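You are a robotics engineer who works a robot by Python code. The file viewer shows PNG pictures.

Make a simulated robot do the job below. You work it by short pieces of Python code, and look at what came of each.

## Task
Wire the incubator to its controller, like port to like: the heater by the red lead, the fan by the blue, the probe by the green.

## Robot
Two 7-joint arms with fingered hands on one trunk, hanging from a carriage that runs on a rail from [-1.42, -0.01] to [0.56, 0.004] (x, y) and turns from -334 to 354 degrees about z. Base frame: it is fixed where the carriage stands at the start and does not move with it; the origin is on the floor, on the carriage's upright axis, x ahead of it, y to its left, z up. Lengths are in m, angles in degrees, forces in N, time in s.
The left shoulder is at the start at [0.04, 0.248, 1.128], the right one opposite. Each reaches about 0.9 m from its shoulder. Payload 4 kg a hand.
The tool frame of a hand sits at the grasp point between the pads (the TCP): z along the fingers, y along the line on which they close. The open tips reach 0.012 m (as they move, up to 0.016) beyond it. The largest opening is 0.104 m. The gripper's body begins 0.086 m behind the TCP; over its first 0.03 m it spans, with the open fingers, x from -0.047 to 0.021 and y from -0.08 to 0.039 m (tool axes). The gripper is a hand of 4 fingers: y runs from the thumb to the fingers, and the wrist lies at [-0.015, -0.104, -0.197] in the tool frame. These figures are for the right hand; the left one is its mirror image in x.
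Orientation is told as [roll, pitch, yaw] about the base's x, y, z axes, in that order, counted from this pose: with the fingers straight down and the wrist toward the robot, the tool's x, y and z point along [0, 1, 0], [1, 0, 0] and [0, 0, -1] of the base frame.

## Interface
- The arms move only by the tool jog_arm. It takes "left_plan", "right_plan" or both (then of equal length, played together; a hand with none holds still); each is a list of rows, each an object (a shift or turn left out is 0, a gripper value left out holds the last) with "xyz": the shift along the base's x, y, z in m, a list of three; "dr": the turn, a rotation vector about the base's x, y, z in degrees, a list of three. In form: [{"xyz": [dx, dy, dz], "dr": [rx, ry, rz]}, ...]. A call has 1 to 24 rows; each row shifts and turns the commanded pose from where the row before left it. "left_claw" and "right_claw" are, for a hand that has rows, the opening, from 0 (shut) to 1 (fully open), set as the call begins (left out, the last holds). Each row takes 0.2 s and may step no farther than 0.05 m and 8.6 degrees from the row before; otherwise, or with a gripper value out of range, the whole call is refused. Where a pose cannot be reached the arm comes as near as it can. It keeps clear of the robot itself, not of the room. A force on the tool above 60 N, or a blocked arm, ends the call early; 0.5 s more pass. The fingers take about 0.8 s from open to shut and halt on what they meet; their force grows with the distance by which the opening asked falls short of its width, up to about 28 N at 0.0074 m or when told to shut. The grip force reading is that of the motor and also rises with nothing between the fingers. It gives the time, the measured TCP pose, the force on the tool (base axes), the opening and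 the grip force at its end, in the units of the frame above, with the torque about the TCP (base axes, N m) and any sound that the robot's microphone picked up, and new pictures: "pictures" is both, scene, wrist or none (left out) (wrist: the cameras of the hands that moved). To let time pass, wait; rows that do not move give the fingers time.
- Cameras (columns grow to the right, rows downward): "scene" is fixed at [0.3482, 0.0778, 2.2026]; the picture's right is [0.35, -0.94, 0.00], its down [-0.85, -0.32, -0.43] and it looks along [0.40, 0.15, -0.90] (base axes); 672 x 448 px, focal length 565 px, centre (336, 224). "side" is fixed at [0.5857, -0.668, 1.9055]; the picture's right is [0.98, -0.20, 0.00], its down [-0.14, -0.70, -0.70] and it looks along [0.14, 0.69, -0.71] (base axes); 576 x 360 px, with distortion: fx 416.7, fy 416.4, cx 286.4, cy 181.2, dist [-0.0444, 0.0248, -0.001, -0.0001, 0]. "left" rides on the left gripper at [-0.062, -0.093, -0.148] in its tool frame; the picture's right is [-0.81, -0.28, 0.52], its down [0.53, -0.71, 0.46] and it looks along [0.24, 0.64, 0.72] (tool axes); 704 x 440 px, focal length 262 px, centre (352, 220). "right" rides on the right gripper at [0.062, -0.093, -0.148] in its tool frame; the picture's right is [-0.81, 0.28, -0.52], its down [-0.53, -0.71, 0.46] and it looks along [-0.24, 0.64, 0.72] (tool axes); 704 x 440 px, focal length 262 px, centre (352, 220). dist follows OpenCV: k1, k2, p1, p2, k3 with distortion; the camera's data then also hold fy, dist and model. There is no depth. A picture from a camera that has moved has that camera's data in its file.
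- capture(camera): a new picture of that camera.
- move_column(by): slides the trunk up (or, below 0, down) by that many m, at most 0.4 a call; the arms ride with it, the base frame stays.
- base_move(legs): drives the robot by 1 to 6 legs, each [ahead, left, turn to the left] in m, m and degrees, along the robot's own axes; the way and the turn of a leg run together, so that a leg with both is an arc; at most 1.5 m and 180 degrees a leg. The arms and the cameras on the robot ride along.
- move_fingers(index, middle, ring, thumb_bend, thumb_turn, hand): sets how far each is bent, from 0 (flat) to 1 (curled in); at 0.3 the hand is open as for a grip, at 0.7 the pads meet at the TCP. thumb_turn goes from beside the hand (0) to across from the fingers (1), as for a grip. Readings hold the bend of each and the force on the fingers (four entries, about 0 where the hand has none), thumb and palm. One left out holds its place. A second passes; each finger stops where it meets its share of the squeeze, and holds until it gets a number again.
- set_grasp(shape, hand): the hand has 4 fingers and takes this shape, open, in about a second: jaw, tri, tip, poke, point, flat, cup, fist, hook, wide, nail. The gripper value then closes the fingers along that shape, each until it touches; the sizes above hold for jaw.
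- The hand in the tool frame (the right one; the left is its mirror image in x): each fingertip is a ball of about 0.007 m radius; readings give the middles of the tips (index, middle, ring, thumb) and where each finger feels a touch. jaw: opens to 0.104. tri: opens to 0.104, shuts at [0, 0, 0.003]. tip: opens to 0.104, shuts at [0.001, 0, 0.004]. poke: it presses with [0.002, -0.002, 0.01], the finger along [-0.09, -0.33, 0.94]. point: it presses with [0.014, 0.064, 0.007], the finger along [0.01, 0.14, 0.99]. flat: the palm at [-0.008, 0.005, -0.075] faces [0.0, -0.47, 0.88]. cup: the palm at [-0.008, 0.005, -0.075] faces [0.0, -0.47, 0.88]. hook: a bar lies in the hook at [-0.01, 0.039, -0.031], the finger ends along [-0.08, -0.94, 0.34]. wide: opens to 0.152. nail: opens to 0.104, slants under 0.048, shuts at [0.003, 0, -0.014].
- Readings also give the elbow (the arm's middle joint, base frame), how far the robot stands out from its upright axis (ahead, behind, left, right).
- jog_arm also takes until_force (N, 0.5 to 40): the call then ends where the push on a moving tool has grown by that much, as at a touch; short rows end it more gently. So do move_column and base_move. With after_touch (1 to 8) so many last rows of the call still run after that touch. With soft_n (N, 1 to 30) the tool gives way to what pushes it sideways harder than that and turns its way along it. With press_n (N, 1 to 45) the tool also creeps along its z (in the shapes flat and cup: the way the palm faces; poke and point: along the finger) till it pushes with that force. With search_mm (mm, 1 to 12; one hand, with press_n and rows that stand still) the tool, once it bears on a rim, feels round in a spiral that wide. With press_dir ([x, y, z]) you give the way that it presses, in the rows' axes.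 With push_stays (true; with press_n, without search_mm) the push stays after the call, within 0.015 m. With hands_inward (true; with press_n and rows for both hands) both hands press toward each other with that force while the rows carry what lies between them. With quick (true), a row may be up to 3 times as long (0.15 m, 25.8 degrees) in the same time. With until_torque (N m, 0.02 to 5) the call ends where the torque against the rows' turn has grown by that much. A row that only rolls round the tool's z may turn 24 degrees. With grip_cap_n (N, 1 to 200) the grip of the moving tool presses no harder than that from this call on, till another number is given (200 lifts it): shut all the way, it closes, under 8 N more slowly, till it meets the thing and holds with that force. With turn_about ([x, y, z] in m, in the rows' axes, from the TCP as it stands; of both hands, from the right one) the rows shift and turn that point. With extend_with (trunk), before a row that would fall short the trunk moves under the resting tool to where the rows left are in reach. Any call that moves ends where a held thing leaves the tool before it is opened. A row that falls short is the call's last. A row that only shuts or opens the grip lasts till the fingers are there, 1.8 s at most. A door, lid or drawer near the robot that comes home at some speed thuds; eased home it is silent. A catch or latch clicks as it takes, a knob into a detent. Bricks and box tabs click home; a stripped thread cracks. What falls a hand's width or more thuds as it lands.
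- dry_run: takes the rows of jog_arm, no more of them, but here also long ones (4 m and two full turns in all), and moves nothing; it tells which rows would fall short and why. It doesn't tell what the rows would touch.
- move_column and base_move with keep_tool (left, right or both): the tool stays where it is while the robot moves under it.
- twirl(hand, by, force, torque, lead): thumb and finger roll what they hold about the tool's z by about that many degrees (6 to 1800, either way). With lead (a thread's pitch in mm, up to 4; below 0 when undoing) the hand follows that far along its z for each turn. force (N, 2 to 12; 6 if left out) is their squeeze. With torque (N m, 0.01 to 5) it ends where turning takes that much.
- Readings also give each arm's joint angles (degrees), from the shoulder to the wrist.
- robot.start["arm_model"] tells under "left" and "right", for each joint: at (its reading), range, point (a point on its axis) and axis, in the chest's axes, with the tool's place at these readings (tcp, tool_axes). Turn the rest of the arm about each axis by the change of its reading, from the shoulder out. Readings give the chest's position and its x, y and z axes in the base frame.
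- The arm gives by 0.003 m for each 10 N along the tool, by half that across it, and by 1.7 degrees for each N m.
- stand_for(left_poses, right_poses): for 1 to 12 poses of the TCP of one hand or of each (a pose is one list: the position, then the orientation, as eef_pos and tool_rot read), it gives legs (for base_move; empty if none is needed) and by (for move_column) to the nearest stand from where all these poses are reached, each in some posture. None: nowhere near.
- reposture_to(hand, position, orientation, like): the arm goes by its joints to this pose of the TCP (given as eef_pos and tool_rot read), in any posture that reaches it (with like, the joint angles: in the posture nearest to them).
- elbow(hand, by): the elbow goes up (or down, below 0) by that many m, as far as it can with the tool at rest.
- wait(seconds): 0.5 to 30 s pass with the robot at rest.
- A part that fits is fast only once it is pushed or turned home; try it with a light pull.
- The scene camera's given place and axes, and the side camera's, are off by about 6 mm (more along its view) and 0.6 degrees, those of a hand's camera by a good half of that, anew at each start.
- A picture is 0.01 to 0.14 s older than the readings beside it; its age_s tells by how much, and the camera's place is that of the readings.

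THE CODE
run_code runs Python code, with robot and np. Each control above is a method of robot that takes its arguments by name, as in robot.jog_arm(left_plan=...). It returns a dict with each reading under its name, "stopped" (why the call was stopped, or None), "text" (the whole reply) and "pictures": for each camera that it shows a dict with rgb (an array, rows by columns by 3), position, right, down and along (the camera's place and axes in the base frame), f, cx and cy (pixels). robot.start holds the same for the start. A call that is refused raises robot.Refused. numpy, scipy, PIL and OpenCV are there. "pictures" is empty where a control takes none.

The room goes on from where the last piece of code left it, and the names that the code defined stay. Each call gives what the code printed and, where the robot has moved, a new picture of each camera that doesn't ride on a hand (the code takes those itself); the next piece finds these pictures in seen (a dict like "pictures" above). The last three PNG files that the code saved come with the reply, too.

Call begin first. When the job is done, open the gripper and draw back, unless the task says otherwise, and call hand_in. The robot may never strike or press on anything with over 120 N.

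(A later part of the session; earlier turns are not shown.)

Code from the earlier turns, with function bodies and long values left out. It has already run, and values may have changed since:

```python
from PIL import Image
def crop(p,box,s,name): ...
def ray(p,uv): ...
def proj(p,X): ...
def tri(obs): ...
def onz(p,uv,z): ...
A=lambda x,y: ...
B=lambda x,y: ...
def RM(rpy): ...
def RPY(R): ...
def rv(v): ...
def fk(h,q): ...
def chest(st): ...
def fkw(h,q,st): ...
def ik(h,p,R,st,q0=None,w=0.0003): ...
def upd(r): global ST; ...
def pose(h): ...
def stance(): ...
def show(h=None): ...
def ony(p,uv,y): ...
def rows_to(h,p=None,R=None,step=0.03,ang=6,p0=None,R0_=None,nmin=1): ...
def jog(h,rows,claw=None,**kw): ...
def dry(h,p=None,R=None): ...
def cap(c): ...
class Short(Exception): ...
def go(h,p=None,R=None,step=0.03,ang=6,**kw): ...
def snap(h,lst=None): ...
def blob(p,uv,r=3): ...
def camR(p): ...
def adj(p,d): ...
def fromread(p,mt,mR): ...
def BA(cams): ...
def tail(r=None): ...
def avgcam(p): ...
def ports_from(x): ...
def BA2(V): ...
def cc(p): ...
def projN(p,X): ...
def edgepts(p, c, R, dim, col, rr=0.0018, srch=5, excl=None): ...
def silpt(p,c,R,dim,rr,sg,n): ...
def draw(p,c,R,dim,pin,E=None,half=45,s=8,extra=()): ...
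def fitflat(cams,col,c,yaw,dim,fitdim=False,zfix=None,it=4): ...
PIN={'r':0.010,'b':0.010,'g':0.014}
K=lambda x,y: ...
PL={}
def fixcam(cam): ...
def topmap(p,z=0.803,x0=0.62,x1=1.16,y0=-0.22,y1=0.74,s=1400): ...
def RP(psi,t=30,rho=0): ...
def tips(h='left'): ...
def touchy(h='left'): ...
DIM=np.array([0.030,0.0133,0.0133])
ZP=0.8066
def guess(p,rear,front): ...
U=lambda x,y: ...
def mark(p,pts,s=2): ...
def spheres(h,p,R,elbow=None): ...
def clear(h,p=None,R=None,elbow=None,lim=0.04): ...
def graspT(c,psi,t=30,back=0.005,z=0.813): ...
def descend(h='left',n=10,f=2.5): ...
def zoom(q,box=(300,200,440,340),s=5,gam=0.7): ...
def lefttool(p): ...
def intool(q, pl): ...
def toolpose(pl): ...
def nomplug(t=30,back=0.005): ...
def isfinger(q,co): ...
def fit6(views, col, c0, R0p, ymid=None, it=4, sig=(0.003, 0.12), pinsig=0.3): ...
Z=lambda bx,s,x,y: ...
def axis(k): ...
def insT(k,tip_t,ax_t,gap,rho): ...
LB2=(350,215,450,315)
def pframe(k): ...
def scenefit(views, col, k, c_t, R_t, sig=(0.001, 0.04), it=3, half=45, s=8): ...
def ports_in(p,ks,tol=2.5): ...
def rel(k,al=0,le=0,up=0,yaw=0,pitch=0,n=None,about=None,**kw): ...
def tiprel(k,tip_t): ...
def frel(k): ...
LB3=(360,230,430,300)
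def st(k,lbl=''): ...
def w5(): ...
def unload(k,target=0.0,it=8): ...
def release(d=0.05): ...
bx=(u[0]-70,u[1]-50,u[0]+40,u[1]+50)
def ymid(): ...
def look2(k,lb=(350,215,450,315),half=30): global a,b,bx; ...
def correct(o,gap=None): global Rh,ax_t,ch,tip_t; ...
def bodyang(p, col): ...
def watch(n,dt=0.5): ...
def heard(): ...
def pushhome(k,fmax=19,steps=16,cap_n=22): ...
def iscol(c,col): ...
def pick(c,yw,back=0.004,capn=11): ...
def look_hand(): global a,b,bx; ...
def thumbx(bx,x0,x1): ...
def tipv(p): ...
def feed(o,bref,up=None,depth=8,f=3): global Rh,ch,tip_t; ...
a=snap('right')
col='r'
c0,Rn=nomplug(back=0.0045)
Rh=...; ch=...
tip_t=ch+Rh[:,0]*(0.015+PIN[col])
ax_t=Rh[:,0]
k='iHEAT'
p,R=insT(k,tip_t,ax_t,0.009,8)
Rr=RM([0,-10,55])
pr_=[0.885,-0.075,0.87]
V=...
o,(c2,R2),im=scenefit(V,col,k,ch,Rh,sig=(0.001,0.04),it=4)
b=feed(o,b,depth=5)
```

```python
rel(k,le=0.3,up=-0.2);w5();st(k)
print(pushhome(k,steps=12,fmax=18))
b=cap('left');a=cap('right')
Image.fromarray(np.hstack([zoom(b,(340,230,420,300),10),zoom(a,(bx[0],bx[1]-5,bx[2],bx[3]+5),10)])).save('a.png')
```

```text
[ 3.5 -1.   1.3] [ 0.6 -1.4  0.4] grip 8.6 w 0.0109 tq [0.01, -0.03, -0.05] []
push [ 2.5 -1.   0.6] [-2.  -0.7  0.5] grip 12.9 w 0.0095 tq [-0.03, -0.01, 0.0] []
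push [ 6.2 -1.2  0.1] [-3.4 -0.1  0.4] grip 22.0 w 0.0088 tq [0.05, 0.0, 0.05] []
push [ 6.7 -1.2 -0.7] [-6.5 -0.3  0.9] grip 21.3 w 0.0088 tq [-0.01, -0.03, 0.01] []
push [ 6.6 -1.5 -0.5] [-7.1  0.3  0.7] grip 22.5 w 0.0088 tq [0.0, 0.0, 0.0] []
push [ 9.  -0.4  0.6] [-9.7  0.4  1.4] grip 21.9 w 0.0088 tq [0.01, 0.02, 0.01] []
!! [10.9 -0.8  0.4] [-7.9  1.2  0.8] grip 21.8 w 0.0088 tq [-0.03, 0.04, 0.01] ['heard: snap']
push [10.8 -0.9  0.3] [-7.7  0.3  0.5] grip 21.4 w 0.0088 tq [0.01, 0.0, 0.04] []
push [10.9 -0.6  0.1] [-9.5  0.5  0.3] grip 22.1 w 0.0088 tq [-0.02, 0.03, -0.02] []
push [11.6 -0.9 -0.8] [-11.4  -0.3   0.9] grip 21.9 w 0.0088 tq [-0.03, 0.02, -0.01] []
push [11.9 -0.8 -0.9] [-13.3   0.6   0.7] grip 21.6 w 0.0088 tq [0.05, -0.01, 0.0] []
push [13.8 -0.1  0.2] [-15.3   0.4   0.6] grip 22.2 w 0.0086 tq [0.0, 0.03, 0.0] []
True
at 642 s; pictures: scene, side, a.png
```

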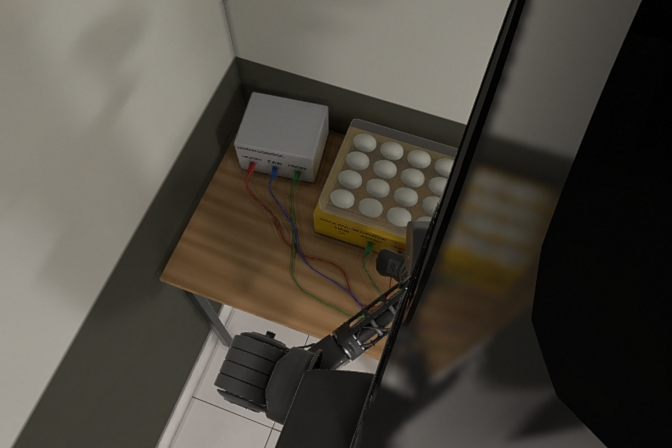

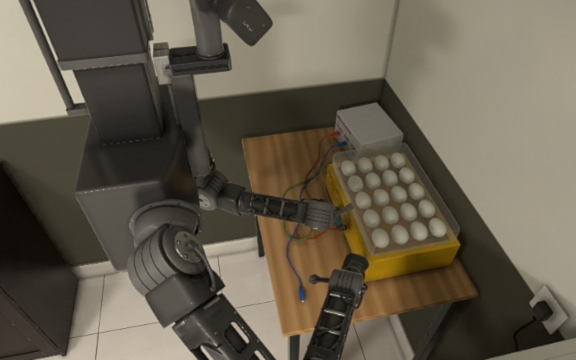

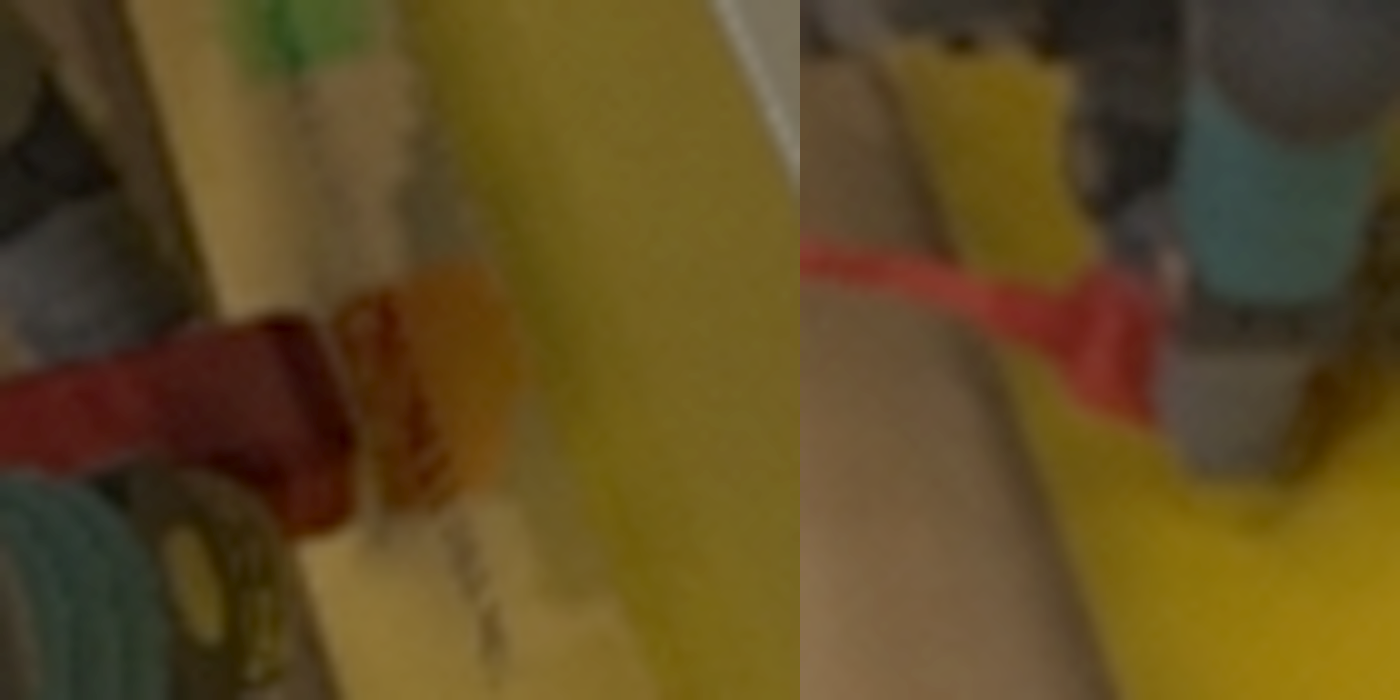

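```python
unload(k);unload(k,2.5);unload(k)
release()
a=cap('right');c,yw,dm,im1=fitflat([cc(a)],'b',*PL['bR'],DIM,zfix=ZP);print(c,yw,PL['bR']);PL['bR']=(c,yw)
go('right',[0.87,-0.18,0.91],[0,-12,45]);go('right',[0.87,-0.29,0.93],[0,-20,20])
gp,gR=graspT(*PL['bR'],back=0.0045)
go('left',[0.83,0.06,0.93],RP(-50));go('left',gp+[0,0.035,0.06],gR);show('left');print(clear('left'))
upd(robot.set_grasp(shape='tip',hand='left'));jog('left',[{}]*5,claw=0.28)
b=snap('left');c,yw,dm,im=fitflat([cc(b)],'b',*PL['bR'],DIM,zfix=ZP);print(c,yw)
Image.fromarray(np.hstack([im1[0],im[0]])).save('a.png');crop(b,(0,0,704,440),2,'b.png')
```

```text
unloaded to 0.0 [ 9.5 -0.5 -1.4] [ 0.2 -0.5 -0.4] grip 9.8 w 0.0101 tq [-0.03, -0.01, -0.04] []
unloaded to 2.5 [ 9.3 -0.7 -1.2] [ 1.9  0.1 -0.3] grip 10.0 w 0.0095 tq [-0.03, 0.0, -0.06] []
unloaded to 0.0 [11.4 -0.6 -0.8] [-0.5  0.8 -0.4] grip 10.0 w 0.0103 tq [0.03, -0.04, -0.01] []
{'left_force': [0.5, 0.1, 0.2], 'left_mean force': [0.08, 0.18, 0.31], 'left_torque': [0.01, -0.06, -0.04], 'left_grip_width': 0.0284, 'left_grasp_force': 0.0, 'left_finger forces': [0.0, 0.1, 0.1, 0.0, 0.1, 0.0], 'left_fingertips': [[0.0001, 0.0214, 0.0032], [0.0081, -0.0035, -0.0473], [0.0248, -0.0072, -0.0559], [-0.0001, -0.0223, 0.0034]]}
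left pos [0.8934, 0.1207, 0.8977] rot [-29.6, 8.2, 92.2] F [0.4, -0.3, -0.1] w 0.0285 g 0.1 q [2.5, 0.8, -35.4, 107.0, -38.7, -104.0, 128.3] elb [0.5083, 0.2386, 0.9952]
base [0.4291, 0.0051, 0.2] chest z 1.3167 stopped None
[ 0.7478 -0.0664  0.8065] -91.4040867029263 (array([ 0.7486, -0.0738,  0.8067]), np.float64(-93.11379491966588))
left pos [0.7504, -0.0255, 0.8725] rot [-30.1, 0.1, -1.3] F [-0.4, -0.4, 0.7] w 0.0285 g 0.0 q [3.0, 33.5, -60.9, 124.1, -8.4, -56.6, 82.5] elb [0.4994, 0.4074, 1.031]
base [0.4291, 0.0051, 0.2] chest z 1.3157 stopped None
[]
[ 0.7486 -0.0698  0.8066] -91.39926805372548
at 668 s; pictures: scene, side, a.png, b.png
```

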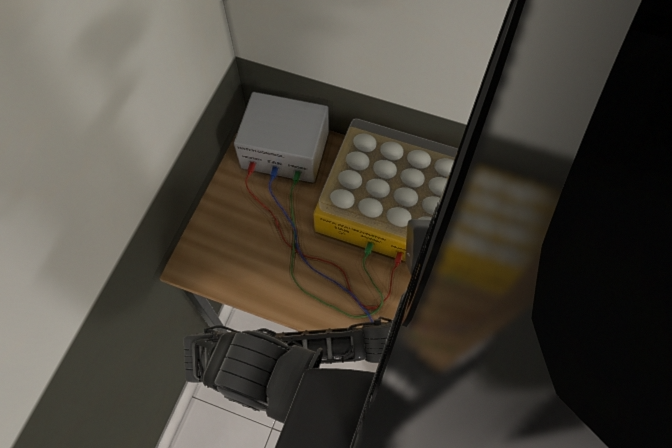

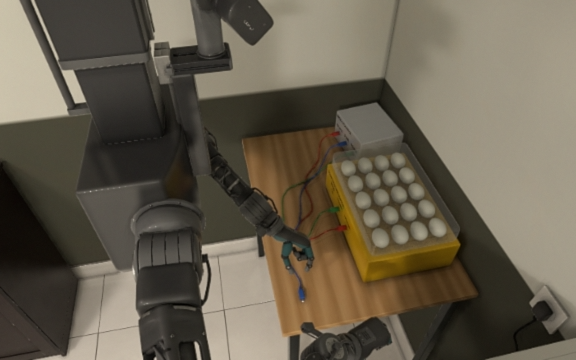

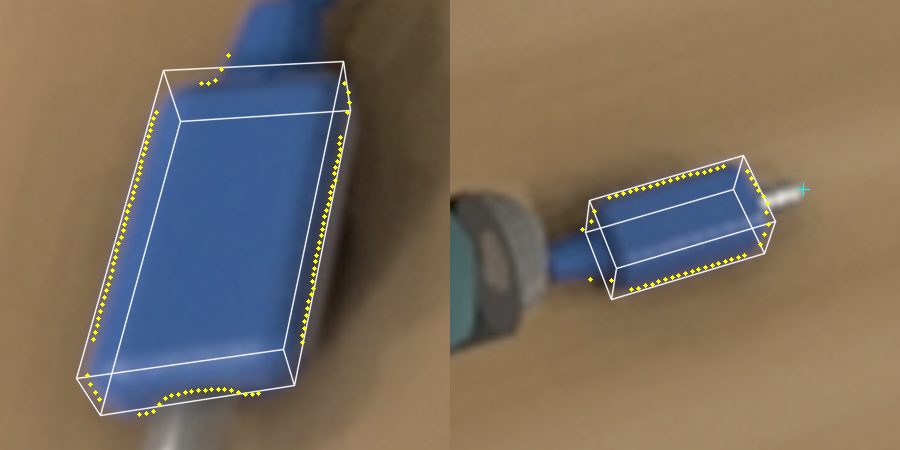

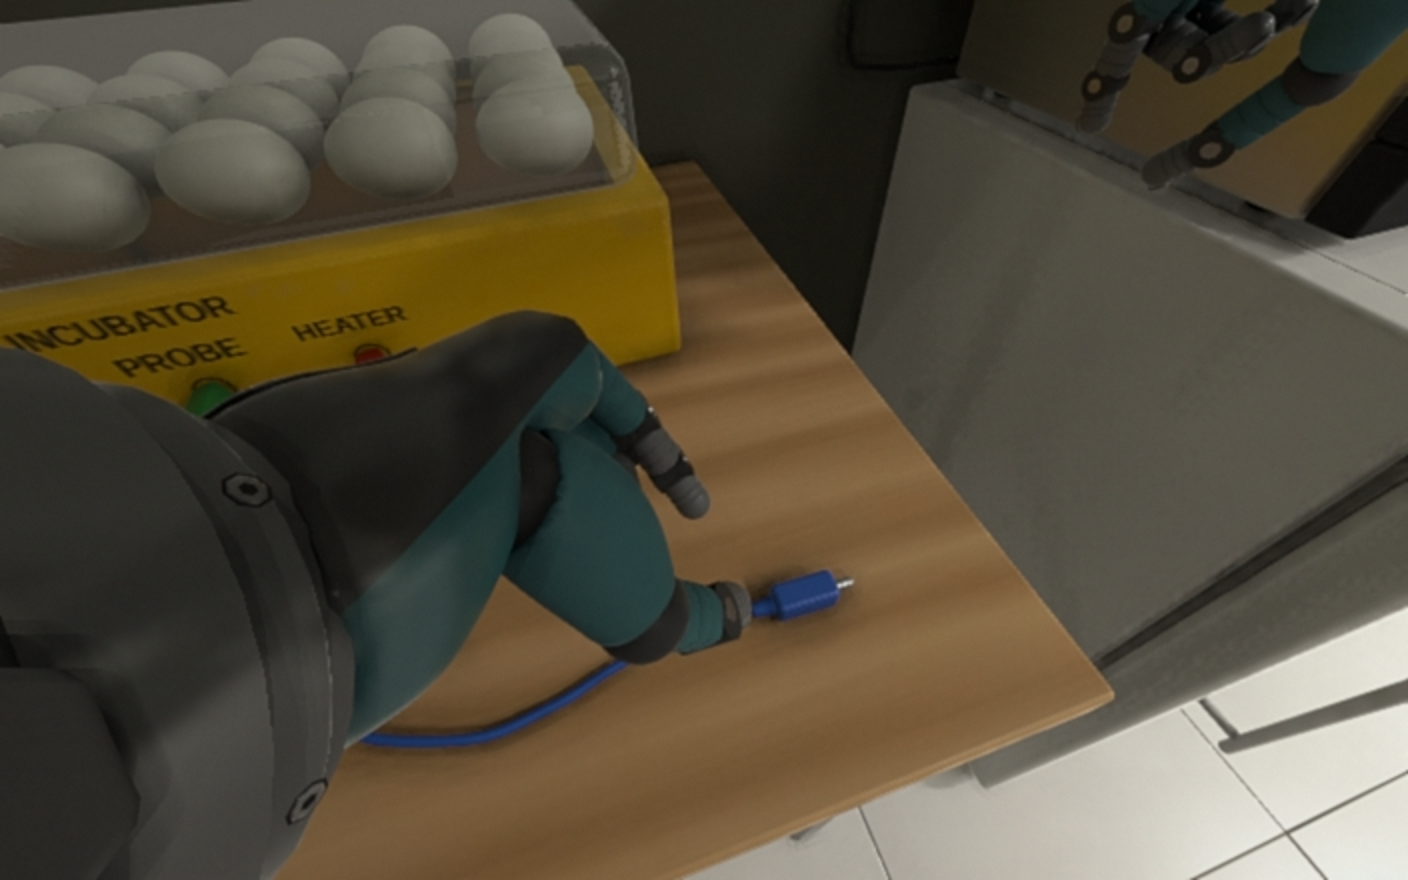

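```python
col='b';G0,G1=pick(np.array([0.7485,-0.0693,ZP]),-91.4,back=0.0045,capn=14)
```

```text
[]
left pos [0.7523, -0.0631, 0.8126] rot [-30.0, -0.2, -1.7] F [-0.4, -0.1, 1.1] w 0.0312 g 0.1 q [2.7, 25.7, -63.6, 111.0, -14.8, -50.3, 84.6] elb [0.4943, 0.3664, 1.0133]
base [0.4291, 0.0051, 0.2] chest z 1.3168 stopped stopped in row 7 (left hand): the force on the tool changed by as much as was asked; the commanded pose now lies on the row's line, as far along as the tool got
{'left_force': [-0.4, -0.1, 1.1], 'left_torque': [0.0, 0.0, 0.01], 'left_grip_width': 0.0312, 'left_grasp_force': 0.1, 'left_finger forces': [0.0, 0.0, 0.1, 0.0, 0.4, 0.1], 'left_fingertips': [[0.0, 0.0212, 0.0038], [0.0093, -0.0033, -0.048], [0.0248, -0.0072, -0.0559], [-0.0008, -0.0231, 0.0037]], 'left_touch': [None, None, None, [0.0052, -0.0257, 0.0105]]}
{'left_force': [0.5, 0.0, 1.3], 'left_mean force': [-0.21, 0.12, 0.82], 'left_torque': [0.0, 0.0, -0.02], 'left_grip_width': 0.0123, 'left_grasp_force': 6.5, 'left_finger forces': [5.1, 0.0, 0.0, 0.1, 6.0, 0.1], 'left_fingertips': [[-0.0017, 0.0107, 0.0036], [0.0084, -0.0025, -0.056], [0.025, -0.0052, -0.0636], [0.0001, -0.0147, 0.0029]], 'left_touch': [[-0.0009, 0.0056, 0.0035], None, None, [-0.0001, -0.0094, 0.0041]]}
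left pos [0.7499, -0.0621, 0.8355] rot [-30.0, -0.2, -1.6] F [0.06, -0.03, 0.27] w 0.0113 g 6.2 q [2.8, 26.2, -63.1, 115.1, -13.4, -53.9, 83.0] elb [0.4965, 0.3665, 1.0179]
base [0.4291, 0.0051, 0.2] chest z 1.3169 stopped None
{'left_force': [0.2, -0.2, -0.1], 'left_mean force': [0.06, -0.03, 0.27], 'left_torque': [0.01, -0.01, 0.0], 'left_grip_width': 0.0113, 'left_grasp_force': 6.2, 'left_finger forces': [4.9, 0.0, 0.1, 0.0, 4.9, 0.1], 'left_fingertips': [[-0.0017, 0.0107, 0.0036], [0.0076, -0.0036, -0.0577], [0.0256, -0.005, -0.0651], [0.0, -0.0132, 0.0035]], 'left_touch': [[-0.0013, 0.0077, 0.004], None, None, [0.0002, -0.0062, 0.0023]]}
left joints allow a turn about the tool's z of: [340.0, -80.0]
at 678 s; pictures: scene, side, a.png
```

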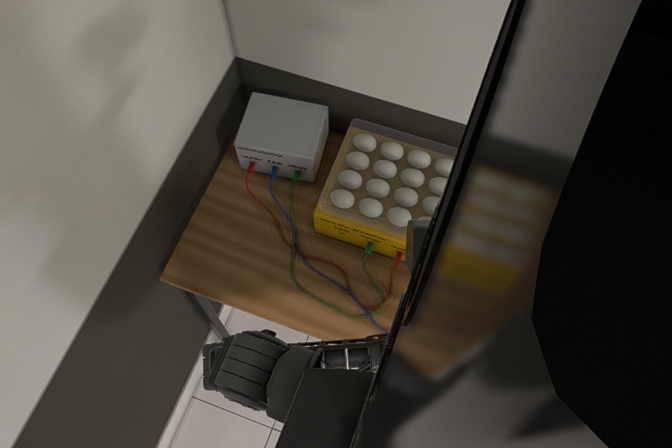

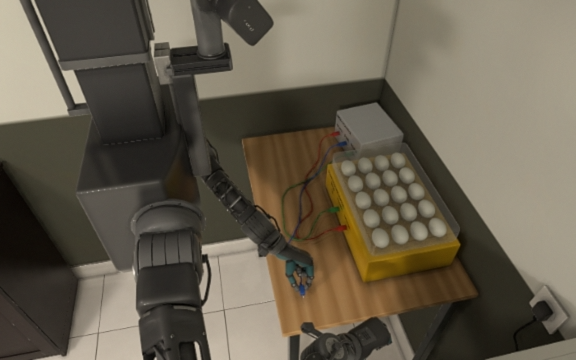

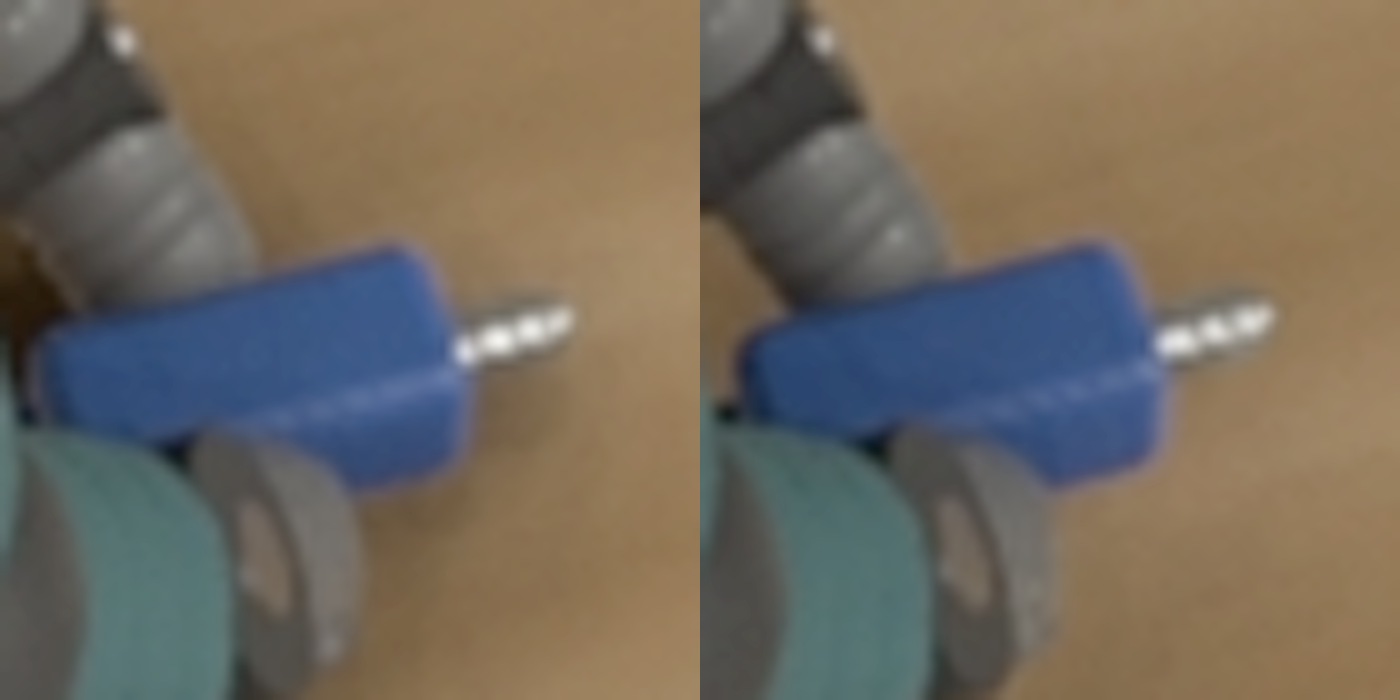

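```python
jog('left',[{}]*4,claw=0,grip_cap_n=20);touchy()
c0,Rn=nomplug(back=0.0045)
go('left',[0.79,-0.02,0.89],RP(-70),step=0.012,ang=3)
go('left',[0.85,0.10,0.915],RP(-35,30,5),step=0.012,ang=3)
go('left',[0.865,0.24,0.905],RP(-5,30,10),step=0.012,ang=3);touchy()
b=snap('left')
ch,Rh,im=fit6([(lefttool(b),None,None,isfinger)],col,c0,Rn,ymid=ymid(),sig=(np.array([0.003,0.003,0.001]),np.array([0.2,0.02,0.15])))
tip_t=ch+Rh[:,0]*(0.015+PIN[col]);ax_t=Rh[:,0];k='iFAN'
Image.fromarray(im).save('a.png');crop(b,(0,0,704,440),2,'b.png')
```

```text
{'left_force': [0.4, -0.1, 0.5], 'left_mean force': [0.04, 0.17, 0.19], 'left_torque': [-0.02, 0.01, 0.01], 'left_grip_width': 0.0113, 'left_grasp_force': 9.2, 'left_finger forces': [8.0, 0.1, 0.1, 0.0, 8.0, 0.0], 'left_fingertips': [[-0.0017, 0.0107, 0.0036], [0.0084, -0.0027, -0.0586], [0.0241, -0.0035, -0.065], [0.0, -0.0132, 0.0035]], 'left_touch': [[-0.0016, 0.007, 0.0041], None, None, [0.0005, -0.0075, 0.0032]]}
{'left_force': [-0.2, 0.2, 0.7], 'left_torque': [0.01, 0.01, -0.02], 'left_grip_width': 0.0109, 'left_grasp_force': 8.8, 'left_finger forces': [7.6, 0.0, 0.0, 0.1, 7.4, 0.0], 'left_fingertips': [[-0.0017, 0.0107, 0.0036], [0.0084, -0.0027, -0.0586], [0.0241, -0.0035, -0.065], [-0.0007, -0.0135, 0.0031]], 'left_touch': [[-0.001, 0.0061, 0.0044], None, None, [-0.0004, -0.0084, 0.003]]}
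dc(mm, along/side/up) [ 0.6191 -0.169   0.1834] roll,pitch(down+),yaw [ 0.6072 -0.0939  2.7599] tip rel nominal [25.59    1.0345  0.2308] offs []
at 687 s; pictures: scene, side, a.png, b.png
```

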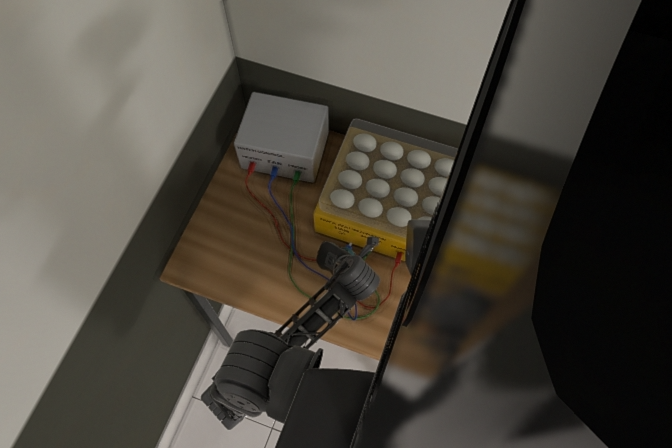

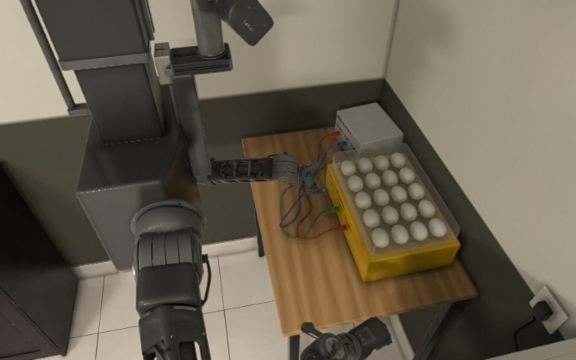

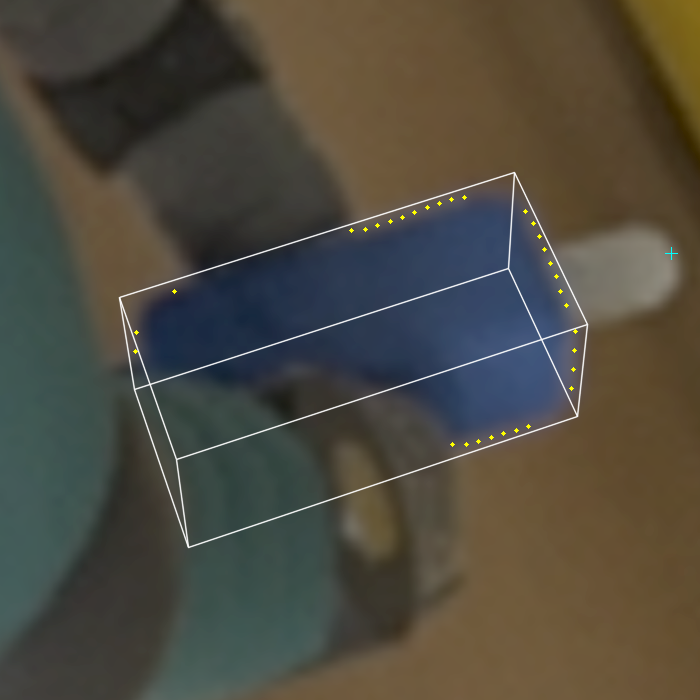

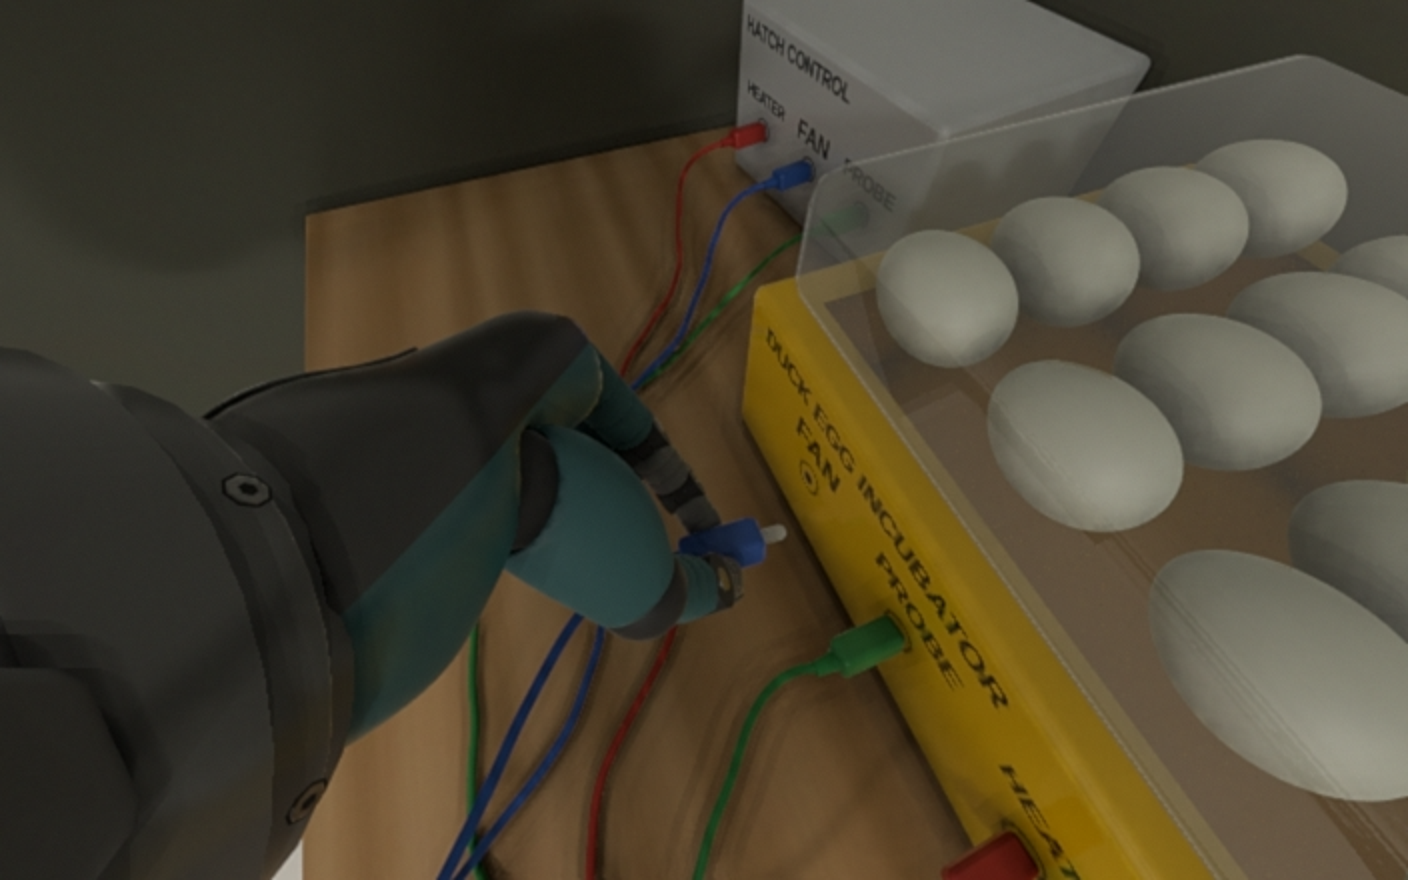

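```python
p,R=insT(k,tip_t,ax_t,0.009,12)
go('left',p-axis(k)*0.015+[0,0,0.015],R,step=0.01,ang=3,until_force=3);go('left',p,R,step=0.006,until_force=3);show('left')
Rr=RM([0,-10,55]);pr_=[0.885,0.075,0.905];print(clear('right',pr_,Rr,[0.68,-0.38,1.15]))
go('right',[0.86,-0.10,0.92],[0,-12,45]);go('right',pr_,Rr,until_force=3);show('right');print(clear('right'))
watch(3,1.0);look2(k);crop(a,(0,0,704,440),2,'b.png')
```

```text
left pos [0.8947, 0.2747, 0.8541] rot [-30.4, 11.9, 88.0] F [0.5, 0.8, -0.1] w 0.0111 g 8.7 q [-8.5, 17.2, -16.9, 113.9, -20.2, -85.3, 121.8] elb [0.4541, 0.3374, 1.0003]
base [0.4291, 0.0051, 0.2] chest z 1.3166 stopped None
[('palm', 'lid', 0.04)]
right pos [0.8839, 0.072, 0.9061] rot [-0.3, -10.1, 54.8] F [0.4, -0.4, 0.2] w 0.0247 g 0.0 q [39.4, 27.2, -71.6, 104.4, 31.3, -47.0, 19.3] elb [0.6693, -0.3697, 1.0887]
base [0.4291, 0.0051, 0.2] chest z 1.3166 stopped None
[]
701.0 (np.float64(-16.6), np.float64(23.7), np.float64(46.8)) 9.0 [-0.0017, 0.0107, 0.0036] [-0.0007, -0.0135, 0.0031] [0.67, 1.0, 1.0, 0.65, 1.0]
702.0 (np.float64(-16.8), np.float64(23.8), np.float64(46.8)) 8.9 [-0.0017, 0.0107, 0.0036] [-0.0007, -0.0135, 0.0031] [0.67, 1.0, 1.0, 0.65, 1.0]
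703.0 (np.float64(-16.7), np.float64(23.7), np.float64(46.8)) 8.7 [-0.0017, 0.0107, 0.0036] [-0.0007, -0.0135, 0.0031] [0.67, 1.0, 1.0, 0.65, 1.0]
(265, 111, 325, 171) [-8.7 -0.1 -0.8]
at 704 s; pictures: scene, side, a.png, b.png
```

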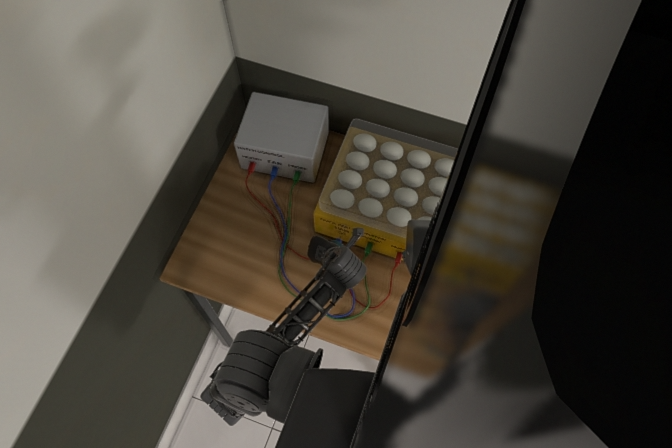

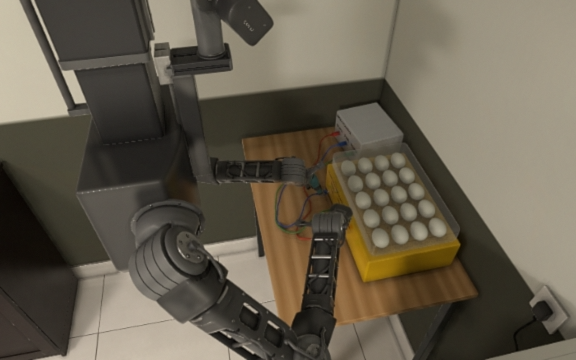

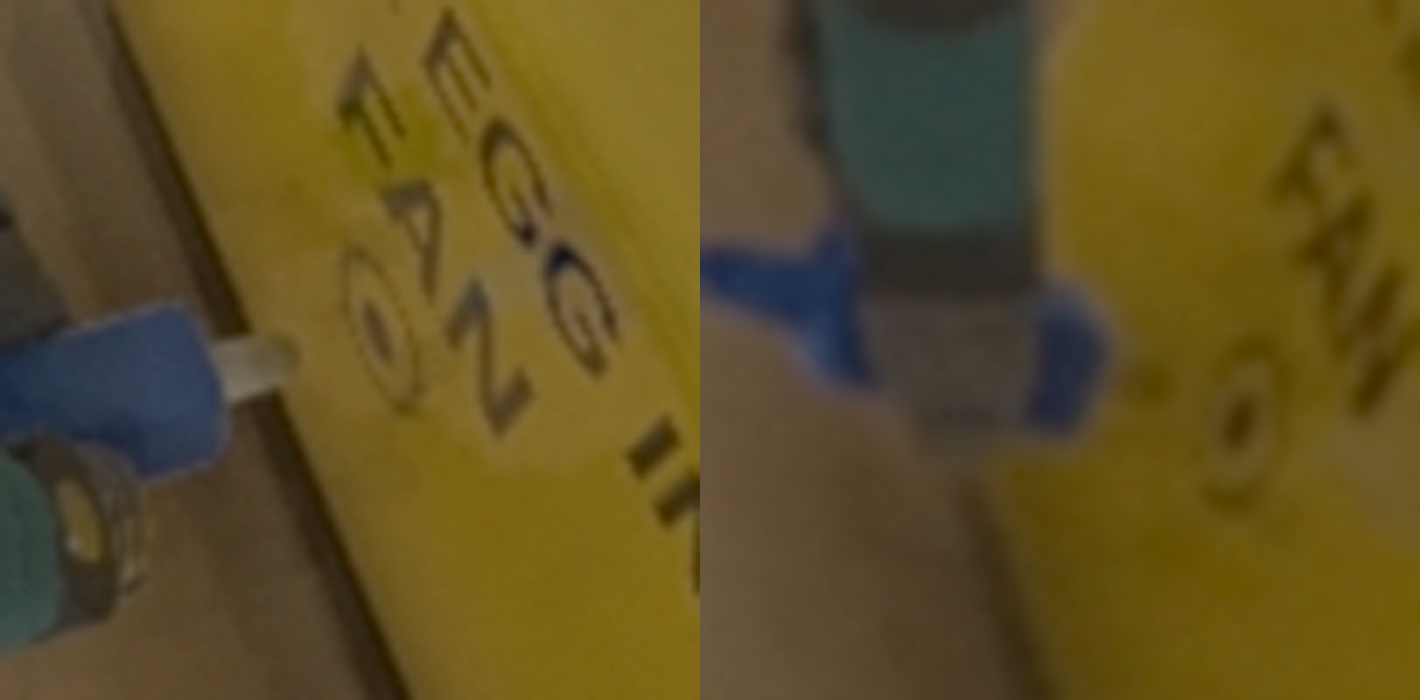

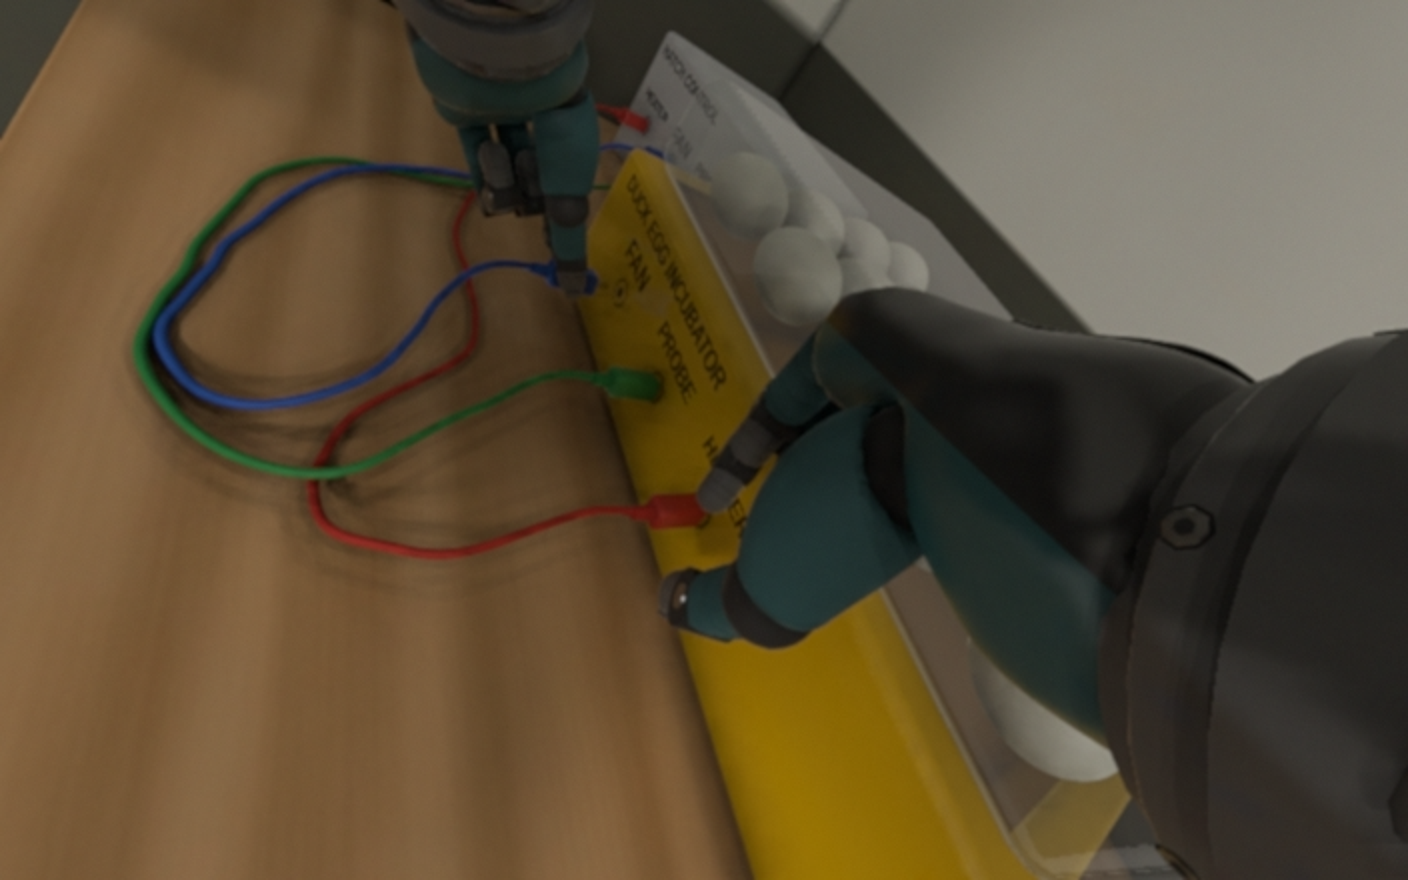

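```python
V=[dict(pic=b,tip=Z(LB2,7,300,353),pp=[Z(LB2,7,235,371)],ports={k:Z(LB2,7,378,329)}),
   dict(pic=a,ports=ports_in(a,[k]),excl=lambda q,co:(Z(bx,12,160,0)[0]<q[0]<Z(bx,12,345,0)[0]))]
o,(c2,R2),im=scenefit(V,col,k,ch,Rh,sig=(0.001,0.04),it=4)
print(k,col)
im.save('a.png') if hasattr(im,'save') else None
```

```text
iFAN [-0.2  0.4]; 
tip-port mm (along,left,up), axis deg (left,up): [-8.68  0.5  -1.14 -2.77  0.71] +- [0.34 0.4  1.07 0.94 1.81]
 in-hand change [-0.16  0.91 -0.29] [-0.9 -0.1 -3. ]
iFAN b
at 704 s; pictures: none, as the robot has not moved
```

```python
b=feed(o,b,depth=5,up=-0.7)
```

```text
drift left mm 0.02 [-2.5 -0.6 -0.1]
 [ 3.8 -0.6 -0.2] [-1.9  0.  -0.7] grip 18.7 w 0.0101 tq [0.01, 0.02, 0.01] []
stopped in row 12 (left hand): the force on the tool changed by as much as was asked; the commanded pose now lies on the row's line, as far along as the tool got
 [ 3.3 -0.2 -0.5] [-1.   0.2 -0.5] grip 9.4 w 0.0101 tq [0.03, 0.0, 0.0] []
at 709 s; pictures: scene, side, a.png
```

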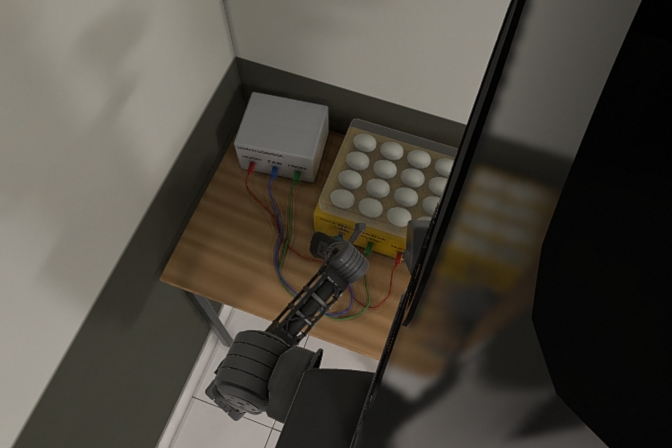

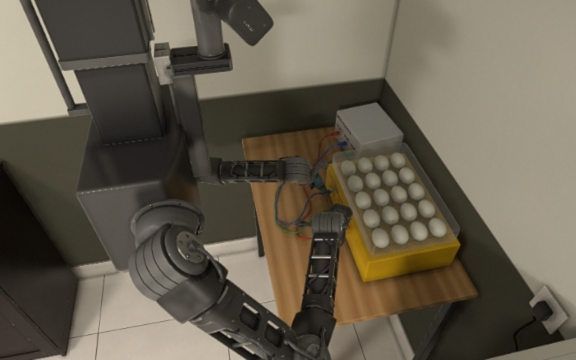

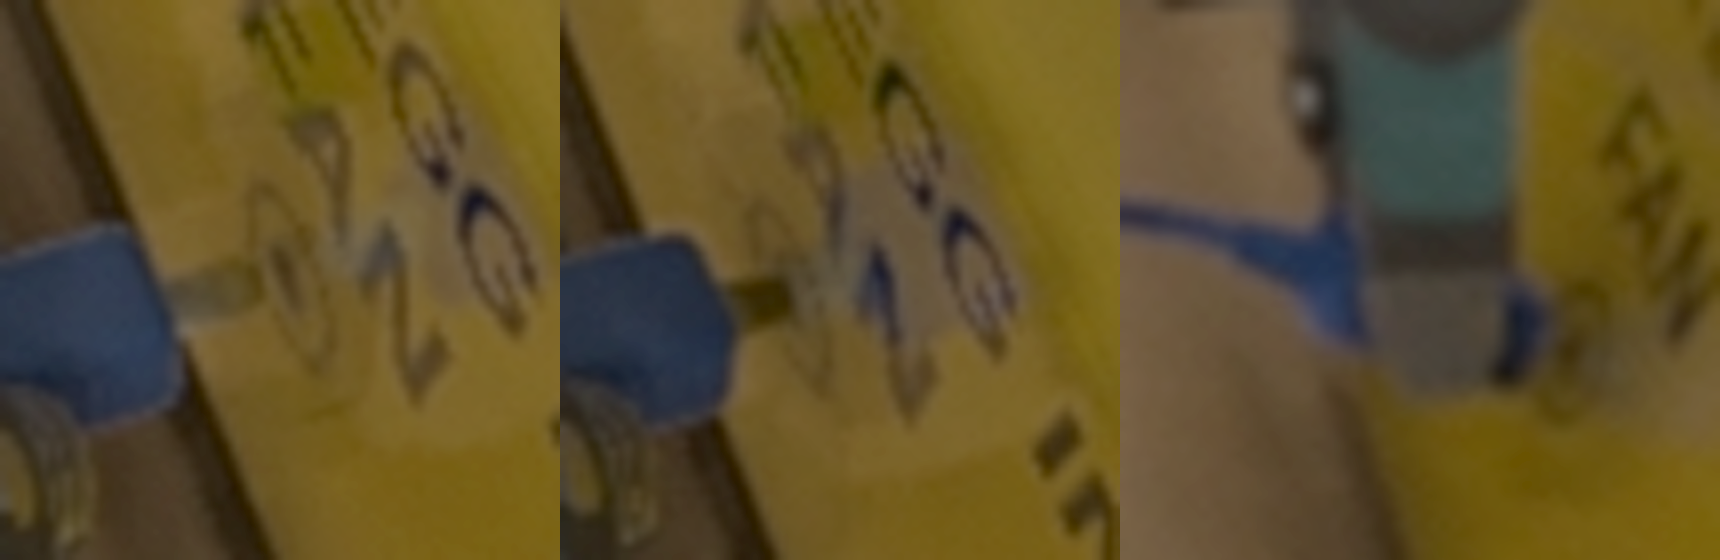

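```python
print(pushhome(k,steps=12,fmax=18))
q=snap('left');r_=cap('right')
Image.fromarray(np.hstack([zoom(q,LB3,8),zoom(r_,bx,10)[:560]])).save('a.png')
```

```text
push [4.5 0.3 1.4] [-2.5  1.6 -0.8] grip 10.7 w 0.0093 tq [0.01, 0.04, 0.04] []
push [5.3 0.5 1.1] [-4.4 -0.1  0.4] grip 21.9 w 0.0091 tq [0.05, -0.02, 0.0] []
push [ 5.6 -0.  -0.5] [-6.4  0.1  0.8] grip 22.1 w 0.0095 tq [0.03, 0.02, -0.04] []
push [6.8 0.4 1.1] [-7.5  1.   0.7] grip 21.9 w 0.0095 tq [-0.02, 0.01, -0.01] []
push [ 7.8  0.8 -0.7] [-9.7  1.   1.4] grip 21.6 w 0.0095 tq [0.02, 0.06, 0.02] []
push [9.2 2.2 0.1] [-10.   -0.1   0.6] grip 22.3 w 0.0095 tq [0.0, -0.02, -0.01] []
!! [12.5  0.6  0.7] [-9.5 -0.5  0.4] grip 22.2 w 0.0096 tq [0.0, 0.05, 0.01] ['heard: snap']
push [12.4  0.6  0.6] [-10.2  -0.3   0.9] grip 21.4 w 0.0096 tq [-0.02, -0.04, 0.02] []
push [12.8  0.4  1. ] [-11.7  -0.1   0.1] grip 21.7 w 0.0096 tq [-0.01, 0.03, -0.01] []
push [11.6 -0.3 -0.9] [-14.3  -1.5   1.1] grip 22.1 w 0.0095 tq [-0.01, 0.02, -0.04] []
push [11.8 -0.7 -0.8] [-15.7  -0.9  -0.1] grip 22.5 w 0.0095 tq [0.01, 0.02, 0.02] []
True
at 722 s; pictures: scene, side, a.png
```

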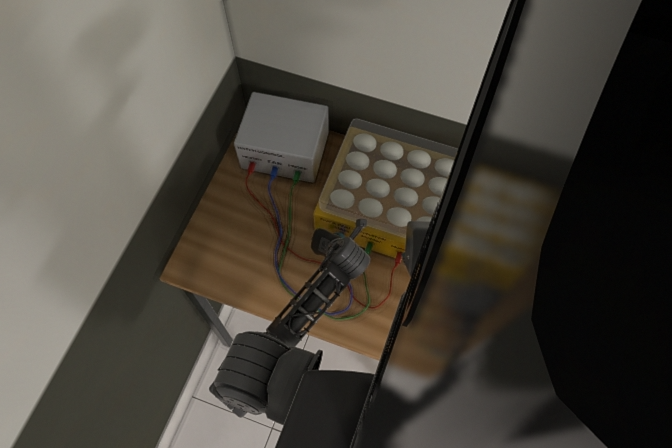

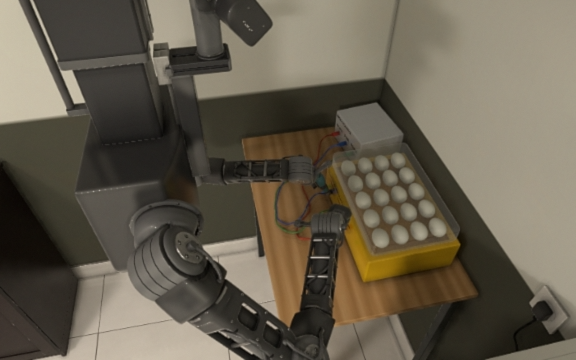

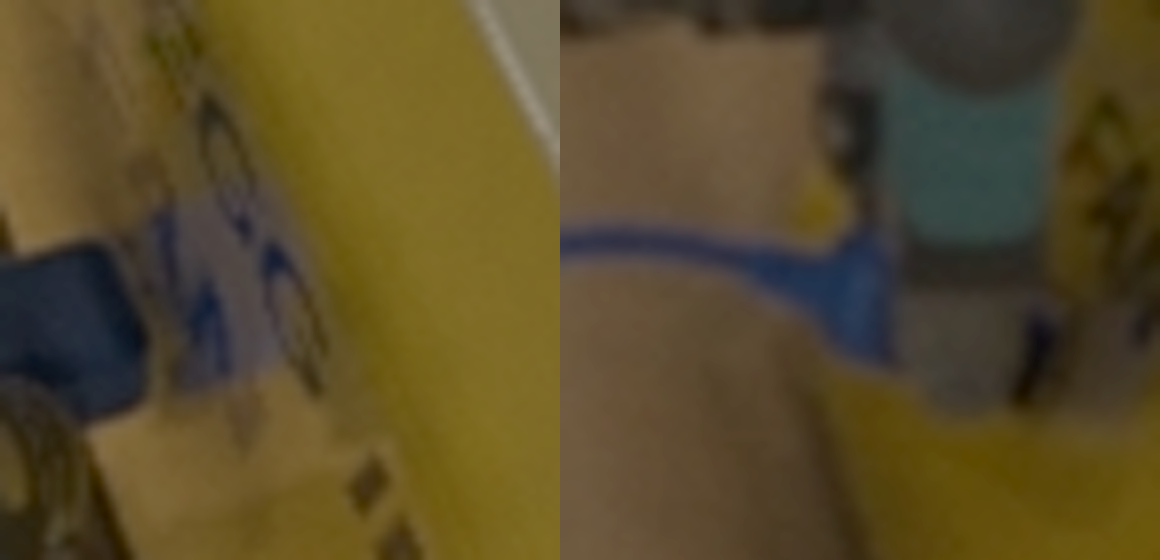

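```python
unload(k);unload(k,2.5)
q=snap('left');z1=zoom(q,LB3,8)
unload(k);release()
q=snap('left');r_=cap('right')
Image.fromarray(np.hstack([z1,zoom(r_,bx,10)[:560]])).save('a.png')
Image.fromarray(np.hstack([q['rgb'],r_['rgb']])).save('b.png')
```

```text
unloaded to 0.0 [10.4 -0.   0.5] [ 0.1  0.3 -0. ] grip 9.6 w 0.0103 tq [-0.02, 0.0, -0.01] []
unloaded to 2.5 [ 9.2  0.4 -1. ] [ 2.7 -0.4 -0.7] grip 15.1 w 0.0105 tq [-0.01, -0.02, 0.02] []
unloaded to 0.0 [11.6 -0.1 -0.8] [0.7 0.4 0.2] grip 9.4 w 0.0106 tq [-0.01, 0.0, 0.01] []
{'left_force': [-0.3, -0.8, -0.1], 'left_mean force': [0.24, 0.23, 0.0], 'left_torque': [0.03, 0.03, 0.01], 'left_grip_width': 0.0296, 'left_grasp_force': 0.0, 'left_finger forces': [0.1, 0.0, 0.1, 0.0, 0.1, 0.0], 'left_fingertips': [[0.0001, 0.0219, 0.0044], [0.0088, -0.0031, -0.0473], [0.0246, -0.0065, -0.0565], [0.0001, -0.0221, 0.0035]]}
left pos [0.8888, 0.2864, 0.8966] rot [-30.5, 12.2, 87.9] F [0.3, -0.4, -0.1] w 0.0296 g 0.1 q [-9.2, 18.1, -14.1, 121.1, -18.1, -90.5, 117.9] elb [0.4493, 0.3454, 1.0043]
base [0.4291, 0.0051, 0.2] chest z 1.3158 stopped None
at 740 s; pictures: scene, side, a.png, b.png
```

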